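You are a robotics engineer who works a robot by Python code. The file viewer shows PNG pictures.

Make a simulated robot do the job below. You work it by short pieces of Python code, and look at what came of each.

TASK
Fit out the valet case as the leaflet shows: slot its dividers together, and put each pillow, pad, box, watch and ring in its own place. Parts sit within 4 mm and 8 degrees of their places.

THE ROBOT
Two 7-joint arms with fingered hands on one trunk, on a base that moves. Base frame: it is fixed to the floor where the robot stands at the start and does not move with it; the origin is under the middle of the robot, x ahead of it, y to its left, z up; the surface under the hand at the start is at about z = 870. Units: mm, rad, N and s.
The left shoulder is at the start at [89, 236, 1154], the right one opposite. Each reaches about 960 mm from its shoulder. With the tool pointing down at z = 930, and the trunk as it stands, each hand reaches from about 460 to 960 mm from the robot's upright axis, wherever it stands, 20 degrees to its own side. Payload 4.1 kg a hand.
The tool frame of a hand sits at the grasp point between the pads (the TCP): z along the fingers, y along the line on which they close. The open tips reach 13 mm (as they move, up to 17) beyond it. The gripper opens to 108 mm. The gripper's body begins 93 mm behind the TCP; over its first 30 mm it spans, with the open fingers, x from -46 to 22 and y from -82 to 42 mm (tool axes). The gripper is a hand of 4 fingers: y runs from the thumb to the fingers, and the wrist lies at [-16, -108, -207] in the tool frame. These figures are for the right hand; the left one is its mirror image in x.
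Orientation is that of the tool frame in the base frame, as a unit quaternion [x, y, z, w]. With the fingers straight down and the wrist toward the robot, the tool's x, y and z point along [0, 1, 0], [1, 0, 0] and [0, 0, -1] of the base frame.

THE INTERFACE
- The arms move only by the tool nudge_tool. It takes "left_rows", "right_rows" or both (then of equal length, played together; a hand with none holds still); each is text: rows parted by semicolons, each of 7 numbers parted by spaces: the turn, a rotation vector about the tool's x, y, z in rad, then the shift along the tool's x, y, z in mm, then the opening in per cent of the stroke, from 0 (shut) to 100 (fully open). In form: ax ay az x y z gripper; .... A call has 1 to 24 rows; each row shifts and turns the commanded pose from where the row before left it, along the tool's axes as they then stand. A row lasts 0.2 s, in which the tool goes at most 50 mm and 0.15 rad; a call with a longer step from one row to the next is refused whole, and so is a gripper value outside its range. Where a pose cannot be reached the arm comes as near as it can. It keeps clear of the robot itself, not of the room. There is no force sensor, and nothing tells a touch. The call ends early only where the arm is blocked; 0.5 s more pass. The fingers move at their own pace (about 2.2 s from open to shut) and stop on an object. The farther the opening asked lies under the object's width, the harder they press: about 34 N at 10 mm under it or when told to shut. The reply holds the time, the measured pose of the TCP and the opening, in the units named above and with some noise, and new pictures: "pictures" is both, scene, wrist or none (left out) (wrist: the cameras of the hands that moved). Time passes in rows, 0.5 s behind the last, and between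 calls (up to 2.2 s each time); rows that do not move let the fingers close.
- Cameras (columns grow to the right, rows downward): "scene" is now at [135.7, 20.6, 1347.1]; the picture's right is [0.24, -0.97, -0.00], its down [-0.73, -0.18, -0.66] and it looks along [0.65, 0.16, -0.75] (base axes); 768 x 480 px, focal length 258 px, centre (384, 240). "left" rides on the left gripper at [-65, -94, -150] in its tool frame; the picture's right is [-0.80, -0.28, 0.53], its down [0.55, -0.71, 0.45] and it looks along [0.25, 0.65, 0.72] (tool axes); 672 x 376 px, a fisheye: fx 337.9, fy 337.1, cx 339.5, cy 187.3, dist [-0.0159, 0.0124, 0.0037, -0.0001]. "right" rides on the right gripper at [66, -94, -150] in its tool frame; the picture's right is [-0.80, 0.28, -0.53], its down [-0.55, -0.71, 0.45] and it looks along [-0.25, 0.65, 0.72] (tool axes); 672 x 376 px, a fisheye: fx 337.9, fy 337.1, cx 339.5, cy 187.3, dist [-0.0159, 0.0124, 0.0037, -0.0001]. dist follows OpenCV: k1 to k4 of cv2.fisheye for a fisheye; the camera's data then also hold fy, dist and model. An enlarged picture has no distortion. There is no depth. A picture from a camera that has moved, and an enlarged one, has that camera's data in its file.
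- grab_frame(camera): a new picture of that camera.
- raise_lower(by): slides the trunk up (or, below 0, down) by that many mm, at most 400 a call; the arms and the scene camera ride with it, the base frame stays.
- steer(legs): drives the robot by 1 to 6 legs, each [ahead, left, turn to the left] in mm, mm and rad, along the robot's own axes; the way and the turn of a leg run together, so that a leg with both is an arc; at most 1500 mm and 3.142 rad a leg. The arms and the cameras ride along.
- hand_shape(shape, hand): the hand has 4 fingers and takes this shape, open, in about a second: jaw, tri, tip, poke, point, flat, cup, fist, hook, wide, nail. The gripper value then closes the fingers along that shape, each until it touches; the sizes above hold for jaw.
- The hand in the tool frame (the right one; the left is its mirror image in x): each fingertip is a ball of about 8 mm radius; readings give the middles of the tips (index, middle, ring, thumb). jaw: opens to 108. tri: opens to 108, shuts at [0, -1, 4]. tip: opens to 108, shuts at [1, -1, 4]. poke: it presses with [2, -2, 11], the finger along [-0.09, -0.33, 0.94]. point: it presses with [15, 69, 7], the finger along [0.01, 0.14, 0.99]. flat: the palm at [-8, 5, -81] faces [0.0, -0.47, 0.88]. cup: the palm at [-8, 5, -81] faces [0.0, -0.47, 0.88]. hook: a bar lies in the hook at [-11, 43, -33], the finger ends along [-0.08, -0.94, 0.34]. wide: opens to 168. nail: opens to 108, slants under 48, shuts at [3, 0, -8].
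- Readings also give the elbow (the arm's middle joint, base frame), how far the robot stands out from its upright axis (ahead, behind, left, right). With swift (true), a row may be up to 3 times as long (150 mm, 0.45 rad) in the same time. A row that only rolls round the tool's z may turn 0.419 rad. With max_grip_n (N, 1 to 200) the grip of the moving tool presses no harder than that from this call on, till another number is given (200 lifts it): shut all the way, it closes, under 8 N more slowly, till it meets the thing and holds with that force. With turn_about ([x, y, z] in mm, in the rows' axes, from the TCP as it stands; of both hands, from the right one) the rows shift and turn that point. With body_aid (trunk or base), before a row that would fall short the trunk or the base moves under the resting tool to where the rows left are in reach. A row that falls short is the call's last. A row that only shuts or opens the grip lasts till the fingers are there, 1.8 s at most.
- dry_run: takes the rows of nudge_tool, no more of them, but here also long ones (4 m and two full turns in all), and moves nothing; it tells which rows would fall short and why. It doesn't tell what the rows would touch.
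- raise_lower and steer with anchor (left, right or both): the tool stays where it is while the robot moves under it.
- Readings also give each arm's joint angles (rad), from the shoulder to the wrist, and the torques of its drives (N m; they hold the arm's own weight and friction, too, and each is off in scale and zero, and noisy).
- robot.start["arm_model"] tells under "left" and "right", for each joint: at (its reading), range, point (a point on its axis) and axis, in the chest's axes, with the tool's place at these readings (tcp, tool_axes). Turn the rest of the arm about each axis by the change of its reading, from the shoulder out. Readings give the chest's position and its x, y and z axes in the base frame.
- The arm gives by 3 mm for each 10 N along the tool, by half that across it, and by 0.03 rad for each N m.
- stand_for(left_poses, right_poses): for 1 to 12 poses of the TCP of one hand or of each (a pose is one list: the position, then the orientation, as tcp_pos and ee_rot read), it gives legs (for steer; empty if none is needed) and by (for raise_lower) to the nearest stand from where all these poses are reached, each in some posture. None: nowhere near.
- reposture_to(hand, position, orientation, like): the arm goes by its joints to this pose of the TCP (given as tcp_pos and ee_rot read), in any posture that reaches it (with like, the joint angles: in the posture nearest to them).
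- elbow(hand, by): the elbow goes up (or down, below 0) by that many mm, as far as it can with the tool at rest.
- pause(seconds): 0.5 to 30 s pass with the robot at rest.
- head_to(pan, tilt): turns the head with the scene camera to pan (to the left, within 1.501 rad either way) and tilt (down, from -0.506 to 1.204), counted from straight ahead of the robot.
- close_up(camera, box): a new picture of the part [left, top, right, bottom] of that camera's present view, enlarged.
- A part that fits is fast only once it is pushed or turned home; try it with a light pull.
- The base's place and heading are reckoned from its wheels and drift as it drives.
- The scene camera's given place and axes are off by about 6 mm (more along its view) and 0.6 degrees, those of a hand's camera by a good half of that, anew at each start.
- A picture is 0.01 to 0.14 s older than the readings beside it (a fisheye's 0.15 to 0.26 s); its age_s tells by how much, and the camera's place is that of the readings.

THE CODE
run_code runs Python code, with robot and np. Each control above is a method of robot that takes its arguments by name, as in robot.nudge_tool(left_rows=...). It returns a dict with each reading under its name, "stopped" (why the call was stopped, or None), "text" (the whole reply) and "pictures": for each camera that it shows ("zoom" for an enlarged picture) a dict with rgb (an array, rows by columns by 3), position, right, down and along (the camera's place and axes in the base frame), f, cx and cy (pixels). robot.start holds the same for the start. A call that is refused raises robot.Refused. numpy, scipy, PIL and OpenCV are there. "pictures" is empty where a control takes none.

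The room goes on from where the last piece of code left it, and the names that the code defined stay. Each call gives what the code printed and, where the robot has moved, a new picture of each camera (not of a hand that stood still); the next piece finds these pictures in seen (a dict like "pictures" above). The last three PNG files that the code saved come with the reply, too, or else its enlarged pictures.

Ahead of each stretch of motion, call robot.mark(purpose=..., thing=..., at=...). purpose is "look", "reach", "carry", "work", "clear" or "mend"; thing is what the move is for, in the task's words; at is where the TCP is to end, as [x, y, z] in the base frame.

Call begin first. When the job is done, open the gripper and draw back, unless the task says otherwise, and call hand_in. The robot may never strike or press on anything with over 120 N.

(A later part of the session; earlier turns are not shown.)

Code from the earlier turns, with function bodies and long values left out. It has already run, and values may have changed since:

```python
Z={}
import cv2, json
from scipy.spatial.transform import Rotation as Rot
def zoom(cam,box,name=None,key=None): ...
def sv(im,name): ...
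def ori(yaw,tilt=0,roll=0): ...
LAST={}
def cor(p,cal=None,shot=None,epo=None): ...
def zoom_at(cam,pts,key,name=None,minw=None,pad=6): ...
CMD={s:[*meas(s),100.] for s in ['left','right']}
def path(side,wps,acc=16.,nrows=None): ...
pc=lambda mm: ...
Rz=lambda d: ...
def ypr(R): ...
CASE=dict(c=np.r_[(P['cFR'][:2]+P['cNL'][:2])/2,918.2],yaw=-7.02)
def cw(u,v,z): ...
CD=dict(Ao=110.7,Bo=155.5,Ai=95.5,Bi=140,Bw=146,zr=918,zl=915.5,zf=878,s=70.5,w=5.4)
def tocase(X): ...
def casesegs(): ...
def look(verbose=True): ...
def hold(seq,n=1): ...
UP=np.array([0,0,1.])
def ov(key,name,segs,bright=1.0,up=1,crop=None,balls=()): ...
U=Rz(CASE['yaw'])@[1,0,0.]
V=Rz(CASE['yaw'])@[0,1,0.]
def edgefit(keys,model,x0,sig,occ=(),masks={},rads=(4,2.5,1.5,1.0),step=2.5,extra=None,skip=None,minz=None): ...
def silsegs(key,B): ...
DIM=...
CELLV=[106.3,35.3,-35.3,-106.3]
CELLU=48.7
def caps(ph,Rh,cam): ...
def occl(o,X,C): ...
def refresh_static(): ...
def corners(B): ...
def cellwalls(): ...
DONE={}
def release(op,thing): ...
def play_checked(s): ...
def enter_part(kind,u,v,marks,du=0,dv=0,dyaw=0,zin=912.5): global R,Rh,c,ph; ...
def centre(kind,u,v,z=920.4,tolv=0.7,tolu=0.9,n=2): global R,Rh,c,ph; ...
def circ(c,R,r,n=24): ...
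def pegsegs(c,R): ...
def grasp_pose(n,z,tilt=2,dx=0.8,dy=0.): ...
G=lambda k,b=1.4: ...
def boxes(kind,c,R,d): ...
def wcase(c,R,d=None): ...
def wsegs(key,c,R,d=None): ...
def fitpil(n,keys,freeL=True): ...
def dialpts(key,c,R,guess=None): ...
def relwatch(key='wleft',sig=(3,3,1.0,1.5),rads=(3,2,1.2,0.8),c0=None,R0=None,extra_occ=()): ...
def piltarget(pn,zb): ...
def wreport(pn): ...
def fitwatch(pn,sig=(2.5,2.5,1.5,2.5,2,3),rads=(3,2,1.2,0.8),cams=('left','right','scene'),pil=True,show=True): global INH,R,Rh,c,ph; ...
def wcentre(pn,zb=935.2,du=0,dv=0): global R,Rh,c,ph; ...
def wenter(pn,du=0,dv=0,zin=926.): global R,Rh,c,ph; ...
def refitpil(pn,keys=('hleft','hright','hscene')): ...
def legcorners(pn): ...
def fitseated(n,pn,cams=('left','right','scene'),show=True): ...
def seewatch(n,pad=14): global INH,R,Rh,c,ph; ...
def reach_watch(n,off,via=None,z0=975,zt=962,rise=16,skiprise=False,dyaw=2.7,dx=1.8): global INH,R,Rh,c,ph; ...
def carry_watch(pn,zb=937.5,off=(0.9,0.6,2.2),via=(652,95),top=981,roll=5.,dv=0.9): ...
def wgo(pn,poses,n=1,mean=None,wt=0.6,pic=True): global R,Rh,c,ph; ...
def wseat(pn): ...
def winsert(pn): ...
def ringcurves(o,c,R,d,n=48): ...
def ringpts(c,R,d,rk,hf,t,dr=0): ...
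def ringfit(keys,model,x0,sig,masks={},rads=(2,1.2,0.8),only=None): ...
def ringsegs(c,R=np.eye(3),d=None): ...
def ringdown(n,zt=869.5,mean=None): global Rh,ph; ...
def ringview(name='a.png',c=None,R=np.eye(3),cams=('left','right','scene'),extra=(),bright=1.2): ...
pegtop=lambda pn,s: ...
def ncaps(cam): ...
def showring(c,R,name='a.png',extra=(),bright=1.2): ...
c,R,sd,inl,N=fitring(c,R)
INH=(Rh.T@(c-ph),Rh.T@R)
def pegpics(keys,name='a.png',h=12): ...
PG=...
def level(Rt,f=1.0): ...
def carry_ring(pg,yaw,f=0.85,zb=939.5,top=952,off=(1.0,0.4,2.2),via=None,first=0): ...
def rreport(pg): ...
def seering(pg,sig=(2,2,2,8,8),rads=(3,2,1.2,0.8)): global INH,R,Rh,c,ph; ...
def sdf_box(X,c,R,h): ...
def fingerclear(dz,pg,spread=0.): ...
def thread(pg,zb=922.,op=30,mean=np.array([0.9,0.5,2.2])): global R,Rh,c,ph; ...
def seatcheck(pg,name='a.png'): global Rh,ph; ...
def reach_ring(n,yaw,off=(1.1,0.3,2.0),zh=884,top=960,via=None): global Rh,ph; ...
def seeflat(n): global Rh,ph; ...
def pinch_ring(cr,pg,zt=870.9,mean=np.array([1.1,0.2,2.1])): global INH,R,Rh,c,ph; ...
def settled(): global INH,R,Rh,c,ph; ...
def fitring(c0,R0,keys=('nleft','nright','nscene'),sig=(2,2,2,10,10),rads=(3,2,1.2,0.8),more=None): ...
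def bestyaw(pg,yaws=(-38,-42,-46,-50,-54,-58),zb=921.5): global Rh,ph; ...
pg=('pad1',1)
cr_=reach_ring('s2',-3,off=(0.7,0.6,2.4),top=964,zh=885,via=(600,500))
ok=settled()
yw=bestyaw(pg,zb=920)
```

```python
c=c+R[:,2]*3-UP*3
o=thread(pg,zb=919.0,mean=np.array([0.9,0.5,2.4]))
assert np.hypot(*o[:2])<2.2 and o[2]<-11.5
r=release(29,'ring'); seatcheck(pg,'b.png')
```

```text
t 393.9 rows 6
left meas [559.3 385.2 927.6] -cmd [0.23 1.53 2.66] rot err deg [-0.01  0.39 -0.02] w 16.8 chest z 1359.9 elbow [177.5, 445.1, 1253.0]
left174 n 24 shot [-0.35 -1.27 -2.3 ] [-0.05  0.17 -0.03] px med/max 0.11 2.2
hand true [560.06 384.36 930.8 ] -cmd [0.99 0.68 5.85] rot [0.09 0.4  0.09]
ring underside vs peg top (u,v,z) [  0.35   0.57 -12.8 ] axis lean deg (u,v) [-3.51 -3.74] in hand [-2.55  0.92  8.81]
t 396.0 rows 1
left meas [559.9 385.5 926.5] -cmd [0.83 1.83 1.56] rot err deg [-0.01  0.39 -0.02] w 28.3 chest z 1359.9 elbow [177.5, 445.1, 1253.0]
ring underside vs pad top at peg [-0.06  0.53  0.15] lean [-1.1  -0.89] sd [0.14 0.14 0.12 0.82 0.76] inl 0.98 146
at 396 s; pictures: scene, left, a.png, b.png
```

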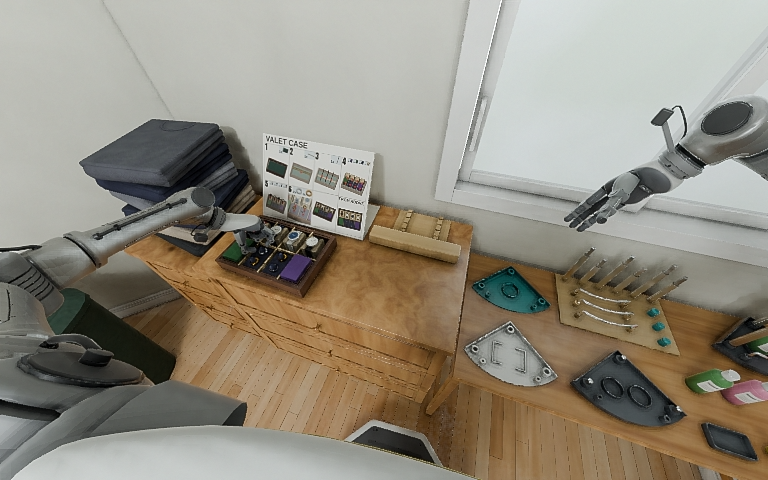

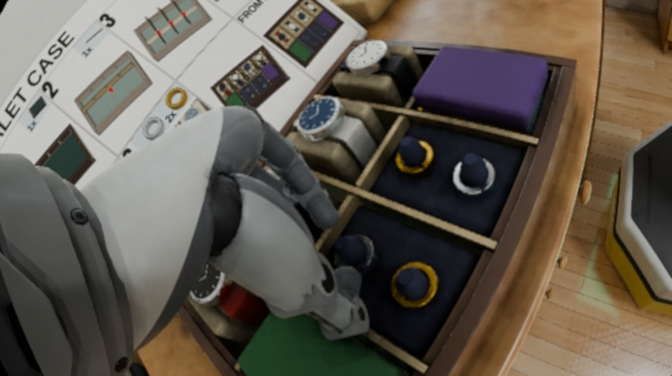

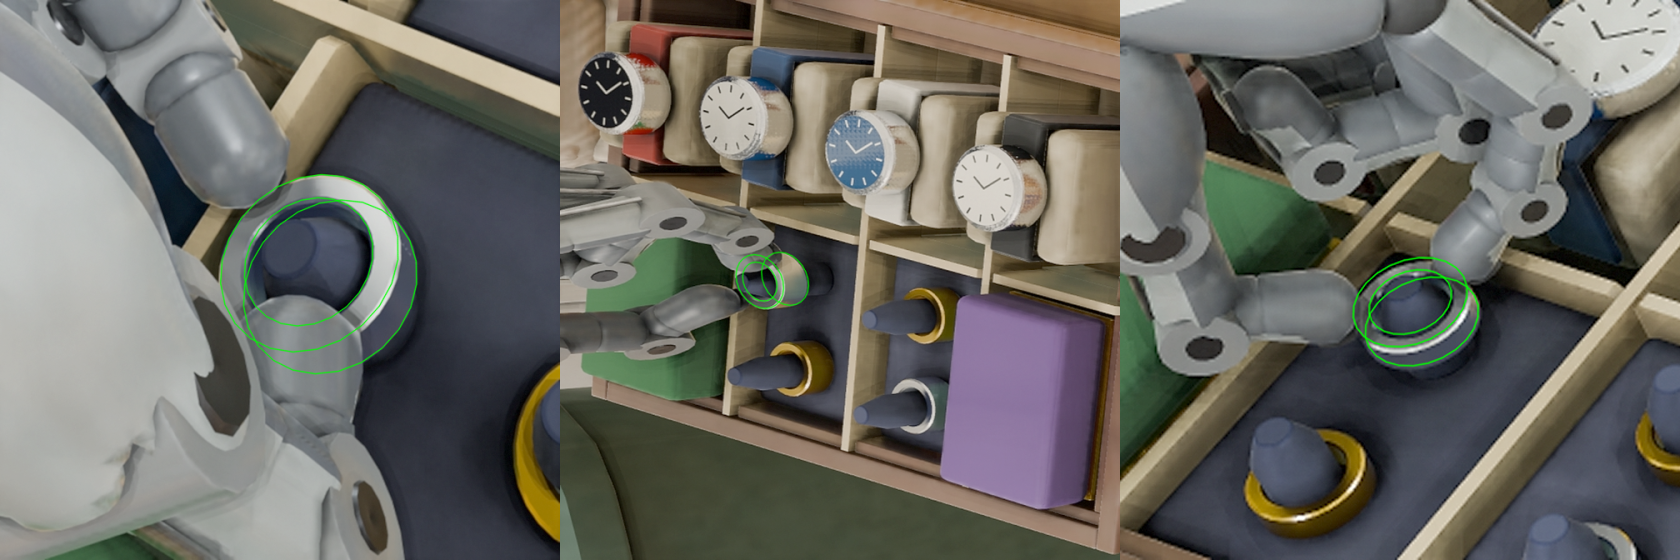

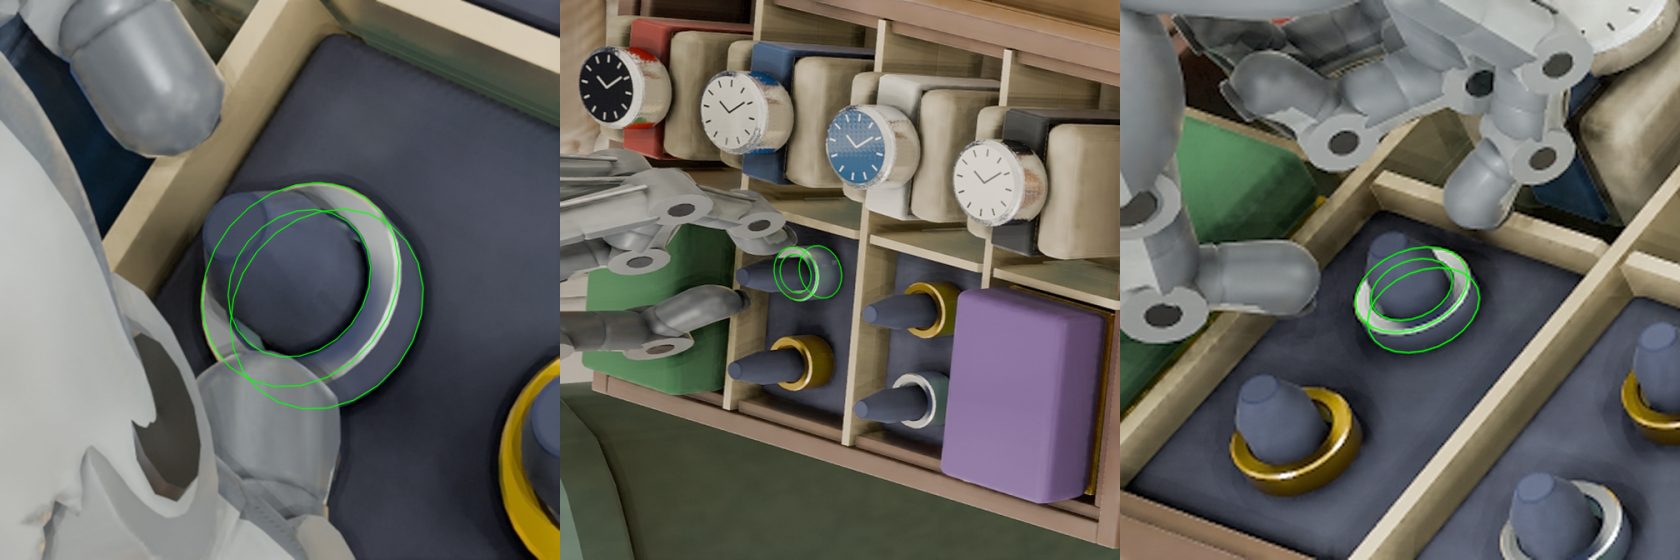

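```python
p0,R0,g0=CMD['left']; end=np.array([505,425,1075.])
robot.mark(purpose='clear',thing='valet case',at=end.tolist())
s=path('left',[dict(p=p0+UP*14,v=9,r=0),dict(p=p0+UP*50,g=pc(40),v=24,r=20),dict(p=end,R=ori(-18),g=100.,v=30)])
play_checked(hold(s,2))
ph,Rh=look(); refresh_static()
pts=[cw(a,b,z) for a in(-112,112) for b in(-158,158) for z in(875,945)]
zoom_at('scene',pts,'fs',pad=3); zoom_at('left',pts,'fl',pad=3); zoom_at('right',pts,'fr',pad=3)
sv(cv2.resize(G('fs',1.25),None,fx=1.6,fy=1.6,interpolation=cv2.INTER_CUBIC),'a.png')
sv(np.hstack([cv2.resize(G(k,1.25),None,fx=720/Z[k]['rgb'].shape[0],fy=720/Z[k]['rgb'].shape[0],interpolation=cv2.INTER_CUBIC) for k in('fl','fr')]),'b.png')
zoom('scene',[330,196,370,236],None,'s1'); sv(G('s1',1.1),'c.png')
```

```text
t 398.7 rows 11
left meas [ 506.9  425.1 1076. ] -cmd [1.9 0.1 1. ] rot err deg [0.28 0.2  0.02] w 96.2 chest z 1360.7 elbow [104.4, 462.9, 1456.0]
[[0.5, 58.4, 3.7], [9.3, -4.1, -50.4], [26.6, -7.1, -59.7], [6.9, -57.6, 1.8]]
left176 n 40 shot [-0.33  0.55  1.01] [ 0.13 -0.05  0.03] px med/max 0.07 5.7
hand true [ 507.07  424.76 1077.32] -cmd [ 2.07 -0.24  2.32] rot [0.3  0.27 0.17]
at 399 s; pictures: scene, left, a.png, b.png, c.png
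```

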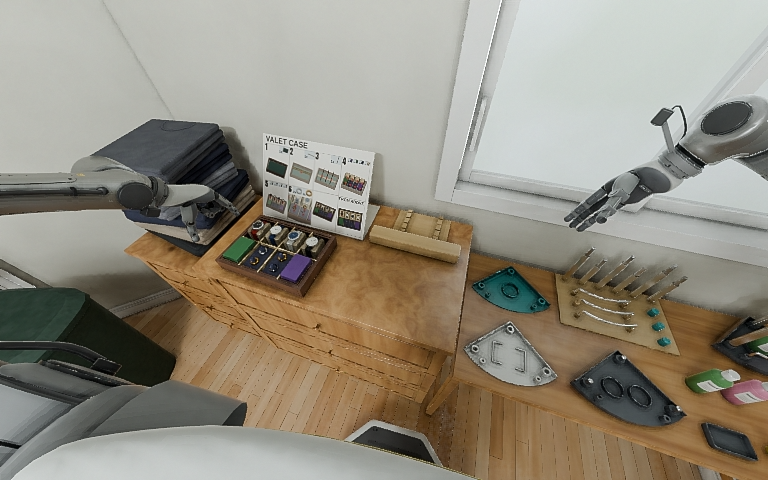

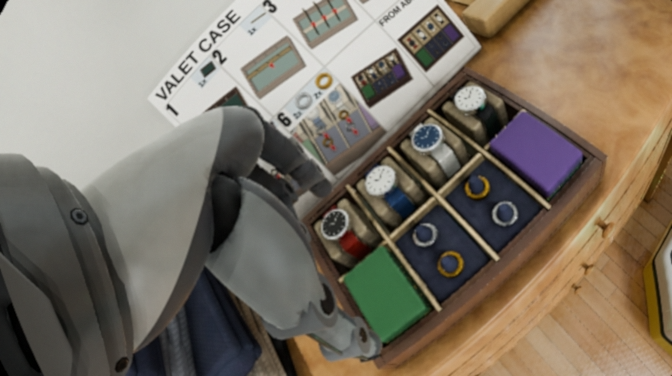

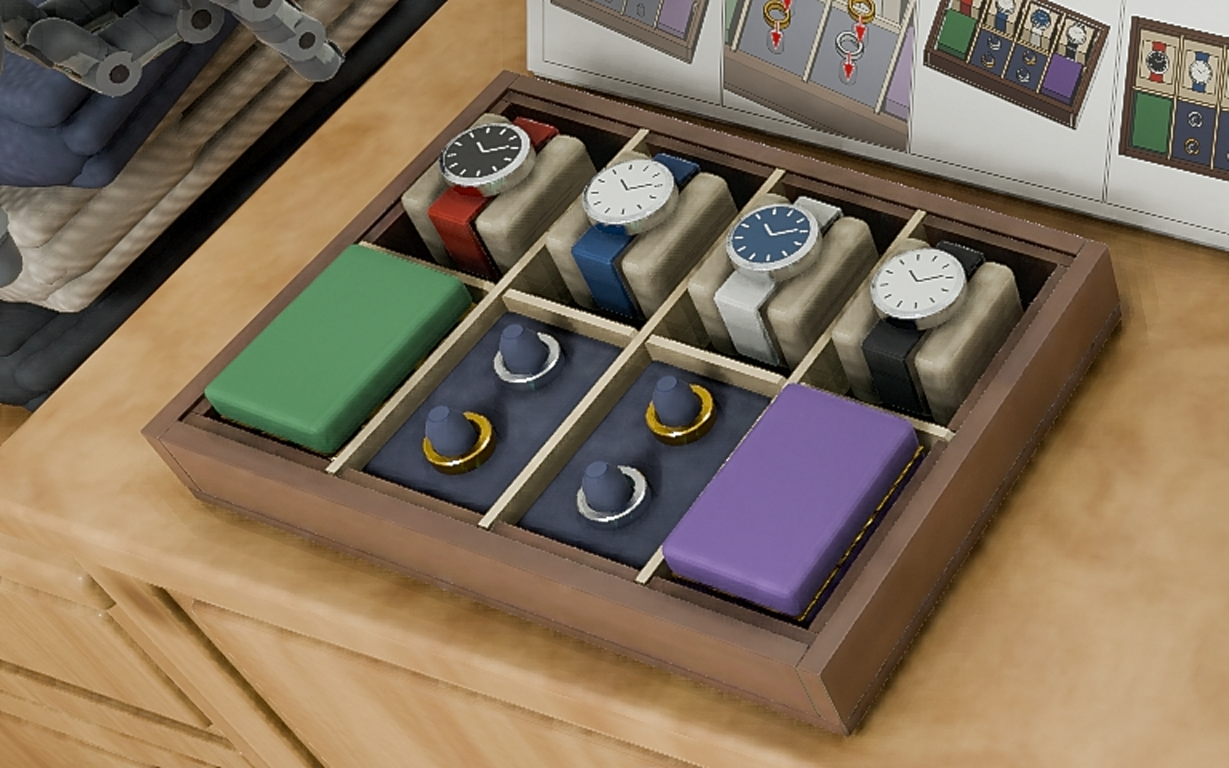

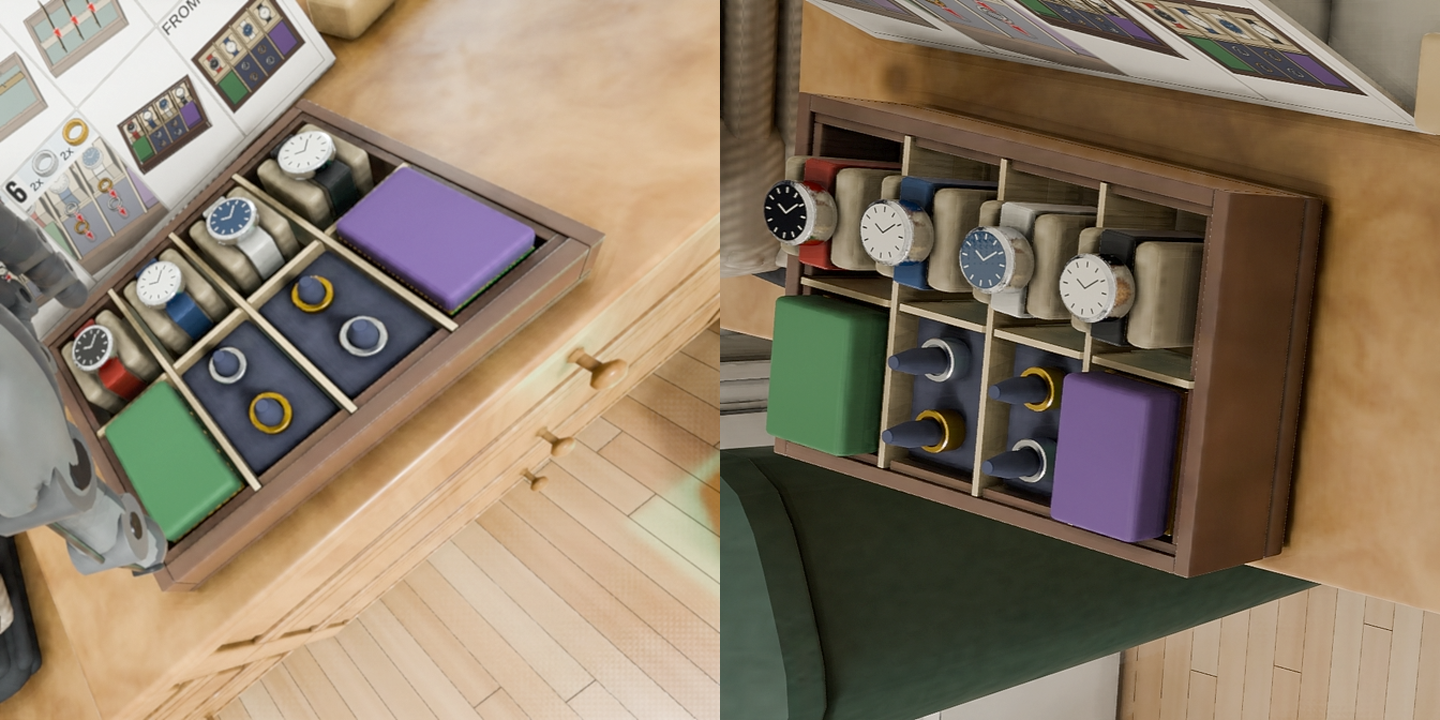

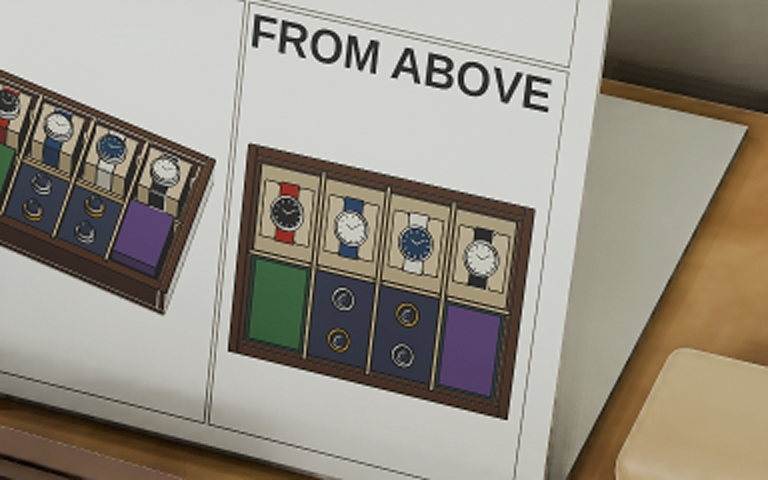

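```python
NOM={'green':(-CELLU,CELLV[0]),'purple':(-CELLU,CELLV[3]),'pil3':(CELLU,CELLV[0]),'pil2':(CELLU,CELLV[1]),'pil1':(CELLU,CELLV[2]),'pil4':(CELLU,CELLV[3]),'wred':(CELLU,CELLV[0]),'wblue':(CELLU,CELLV[1]),'wwhite':(CELLU,CELLV[2]),'wblack':(CELLU,CELLV[3])}
import io,contextlib
for n,(u,v) in NOM.items():
    k,c0,R0=DONE[n]; B=boxes(k,c0,R0,DIM[k]); ks=[]
    for cam in('left','right','scene'): zoom_at(cam,corners(B),'q'+cam,minw={'scene':(64,48),'right':(62,62),'left':(90,90)}[cam],pad=8); ks.append('q'+cam)
    masks={kk:(lambda X,o=cor(Z[kk])['position'],C=caps(ph,Rh,Z[kk]['cam']):occl(o,X,C)) for kk in ks}
    pose=lambda x:(c0+x[:3],Rot.from_euler('ZYX',x[3:],degrees=True).as_matrix()@R0)
    occ=cellwalls()+sum([boxes(k_,c_,R_,DIM[k_]) for m,(k_,c_,R_) in DONE.items() if m!=n],[])+sum([wcase(c_,R_) for k_,c_,R_ in DONE.values() if k_=='watch'],[])
    x,sd,inl,N=edgefit(ks,lambda x:boxes(k,*pose(x),DIM[k]),np.zeros(6),(2,2,1.5,2,1,1),occ,masks,rads=(2.5,1.5,0.9),step=2,skip=lambda kk,bi,e:k=='pil' and bi in(0,3))
    c_,R_=pose(x); print('%-7s'%n,'off',(tocase(c_)-[u,v,897 if k=='watch' else 883]).round(1),'ypr',ypr(Rz(CASE['yaw']).T@R_).round(1),'inl %.2f'%inl,N)
for pg_ in PG:
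    c0=PG[pg_]-UP*23.8
    for cam in('left','right','scene'): zoom_at(cam,[c0+[a,b,z] for a in(-20,20) for b in(-20,20) for z in(0,25)],'n'+cam,minw={'scene':(40,40),'right':(56,56),'left':(62,62)}[cam],pad=2)
    c_,R_,sd,inl,N=fitring(c0,np.eye(3),sig=(1,1,2,4,4),rads=(2,1.2,0.8),more=[(PG[pg_]-UP*4,PG[pg_]-UP*9,5.),(PG[pg_]-UP*9,PG[pg_]-UP*20,8.)])
    print('ring',pg_,'off',(tocase(c_)-[-CELLU+22*pg_[1],CELLV[1] if pg_[0]=='pad1' else CELLV[2],911.3]).round(1),'lean',np.degrees(R_[:2,2]).round(1),'inl %.2f'%inl)
ov('fs','a.png',casesegs()+[(cw(-100,k*CD['s']+s,919),cw(100,k*CD['s']+s,919)) for k in(-1,0,1) for s in(-2,2)]+[(cw(s,-145,919),cw(s,145,919)) for s in(-2,2)],1.2,up=1.6)
```

```text
green   off [-0.3 -2.2  1.6] ypr [-0.9 -0.4 -3.1] inl 0.88 248
purple  off [-0.2 -0.8  0.9] ypr [-0.5 -0.3 -1.6] inl 0.93 256
pil3    off [-1.3  0.5 -0.4] ypr [-0.2 -0.1 -0.2] inl 0.99 183
pil2    off [ 0.5 -0.3 -0. ] ypr [-0.1  0.3  0.3] inl 1.00 189
pil1    off [-0.1 -1.2 -0.3] ypr [-0.3 -0.  -0.1] inl 0.97 179
pil4    off [-1.6  0.2 -0.1] ypr [-0.3  0.   0. ] inl 0.98 191
wred    off [-1.3  0.4 -0.4] ypr [0.9 0.1 1. ] inl 0.96 79
wblue   off [ 0.9 -0.8  0.1] ypr [-0.6 -0.1  0.1] inl 1.00 105
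wwhite  off [-0.1 -1.5  0.1] ypr [-1.6  0.2  0.1] inl 1.00 107
wblack  off [-1.3  0.7 -0.2] ypr [0.  0.7 0.6] inl 0.98 98
ring ('pad1', -1) off [1.1 1.5 0.1] lean [-0.2 -0.5] inl 0.90
ring ('pad1', 1) off [ 0.6  2.1 -0.1] lean [-2.1 -1.1] inl 0.90
ring ('pad2', -1) off [ 0.4 -0.9 -0.1] lean [-1.2 -0.1] inl 0.93
ring ('pad2', 1) off [-0.3 -1.4 -0.1] lean [-1.  0.] inl 0.99
at 399 s; pictures: a.png
```

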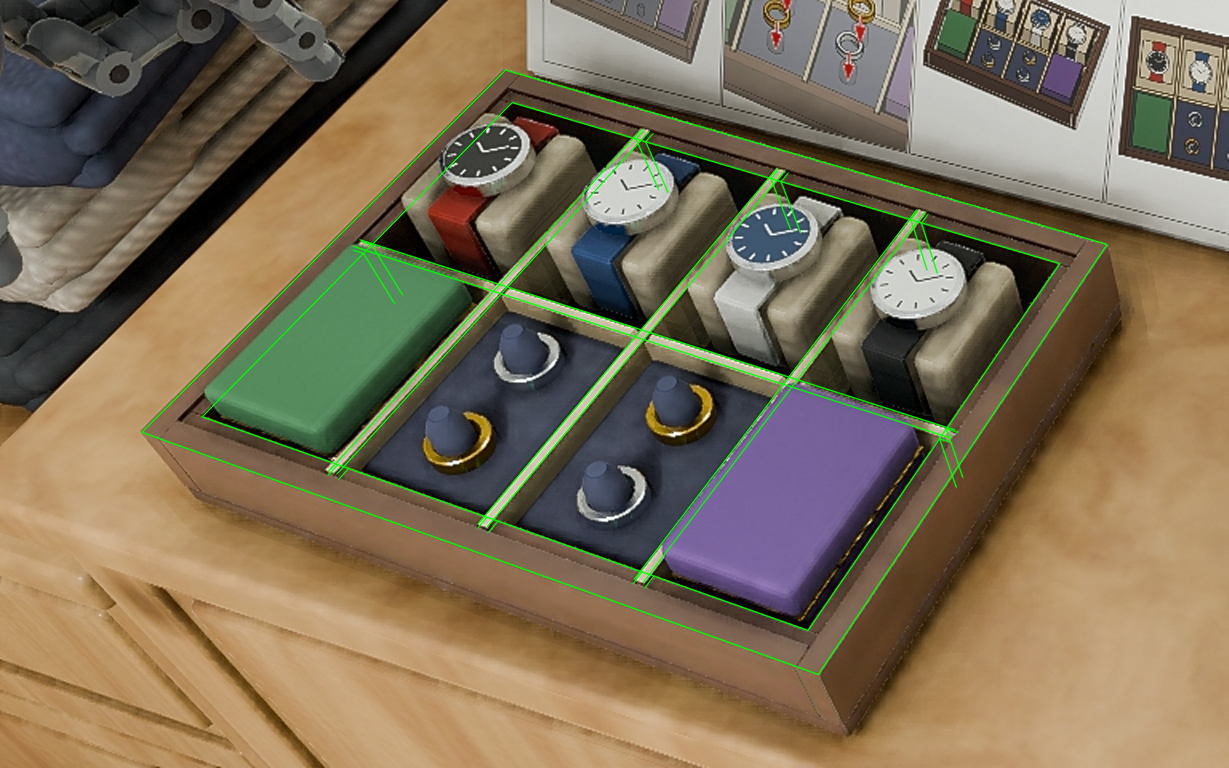

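```python
rows=[]
for n in('green','purple'):
    u,v=NOM[n]; k,c0,R0=DONE[n]; c0=np.r_[c0[:2],883.]; R0=Rz(ypr(R0)[0]); B=boxes(k,c0,R0,DIM[k]); ks=[]
    for cam in('left','right','scene'): zoom_at(cam,corners(B)[1::2],'q'+cam,minw={'scene':(48,48),'right':(56,56),'left':(90,90)}[cam],pad=6); ks.append('q'+cam)
    masks={kk:(lambda X,o=cor(Z[kk])['position'],C=caps(ph,Rh,Z[kk]['cam']):occl(o,X,C)) for kk in ks}
    mdl=lambda x:boxes(k,c0+U*x[0]+V*x[1]+UP*x[3],Rz(x[2])@R0,DIM[k])
    x,sd,inl,N=edgefit(ks,mdl,np.zeros(4),(2,2,2,1),cellwalls(),masks,rads=(2,1.2,0.8),step=2,minz=922); print(n,(tocase(c0)-[u,v,883]+[x[0],x[1],x[3]]).round(1),round(x[2],1),'inl %.2f'%inl,N)
    ims=[ov(kk,None,silsegs(kk,mdl(x)),1.2) for kk in ks]; ims[2]=ims[2][:,(ims[2].shape[1]-ims[2].shape[0])//2:][:,:ims[2].shape[0]]
    rows.append(np.hstack([cv2.resize(im,(500,500),interpolation=cv2.INTER_AREA) for im in ims]))
sv(np.vstack(rows),'a.png')
```

```text
green [0.4 0.1 0.3] -0.5 inl 0.99 207
purple [-0.2  0.1  0.6] 0.4 inl 0.95 214
at 399 s; pictures: a.png
```

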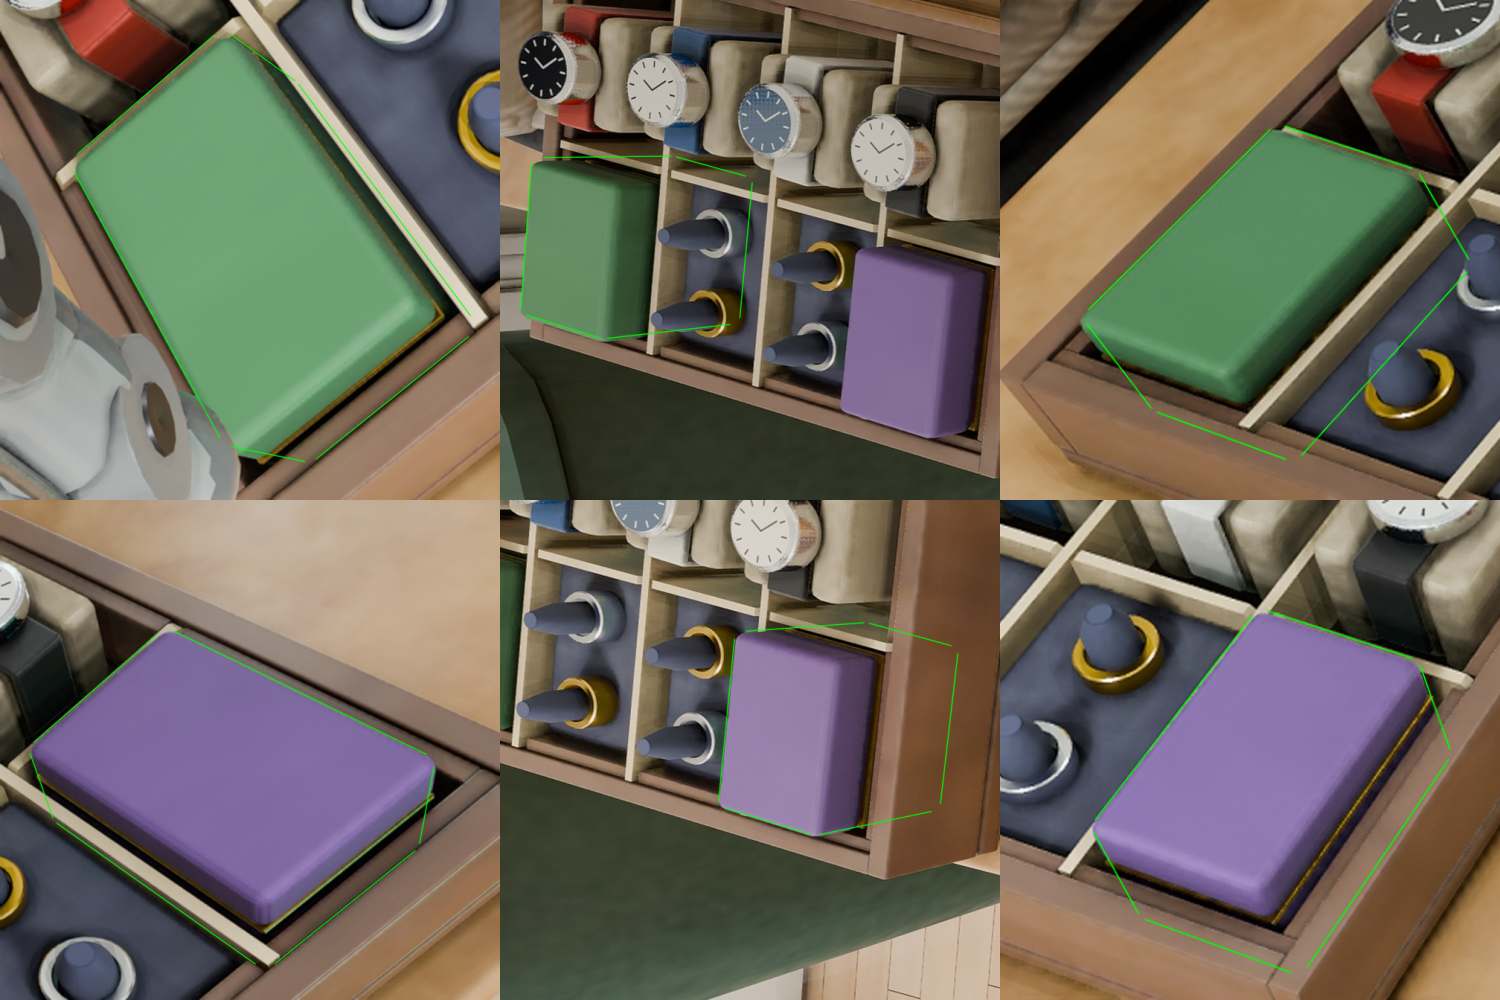

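Request:
hand_in()

```text
Handed in.
```

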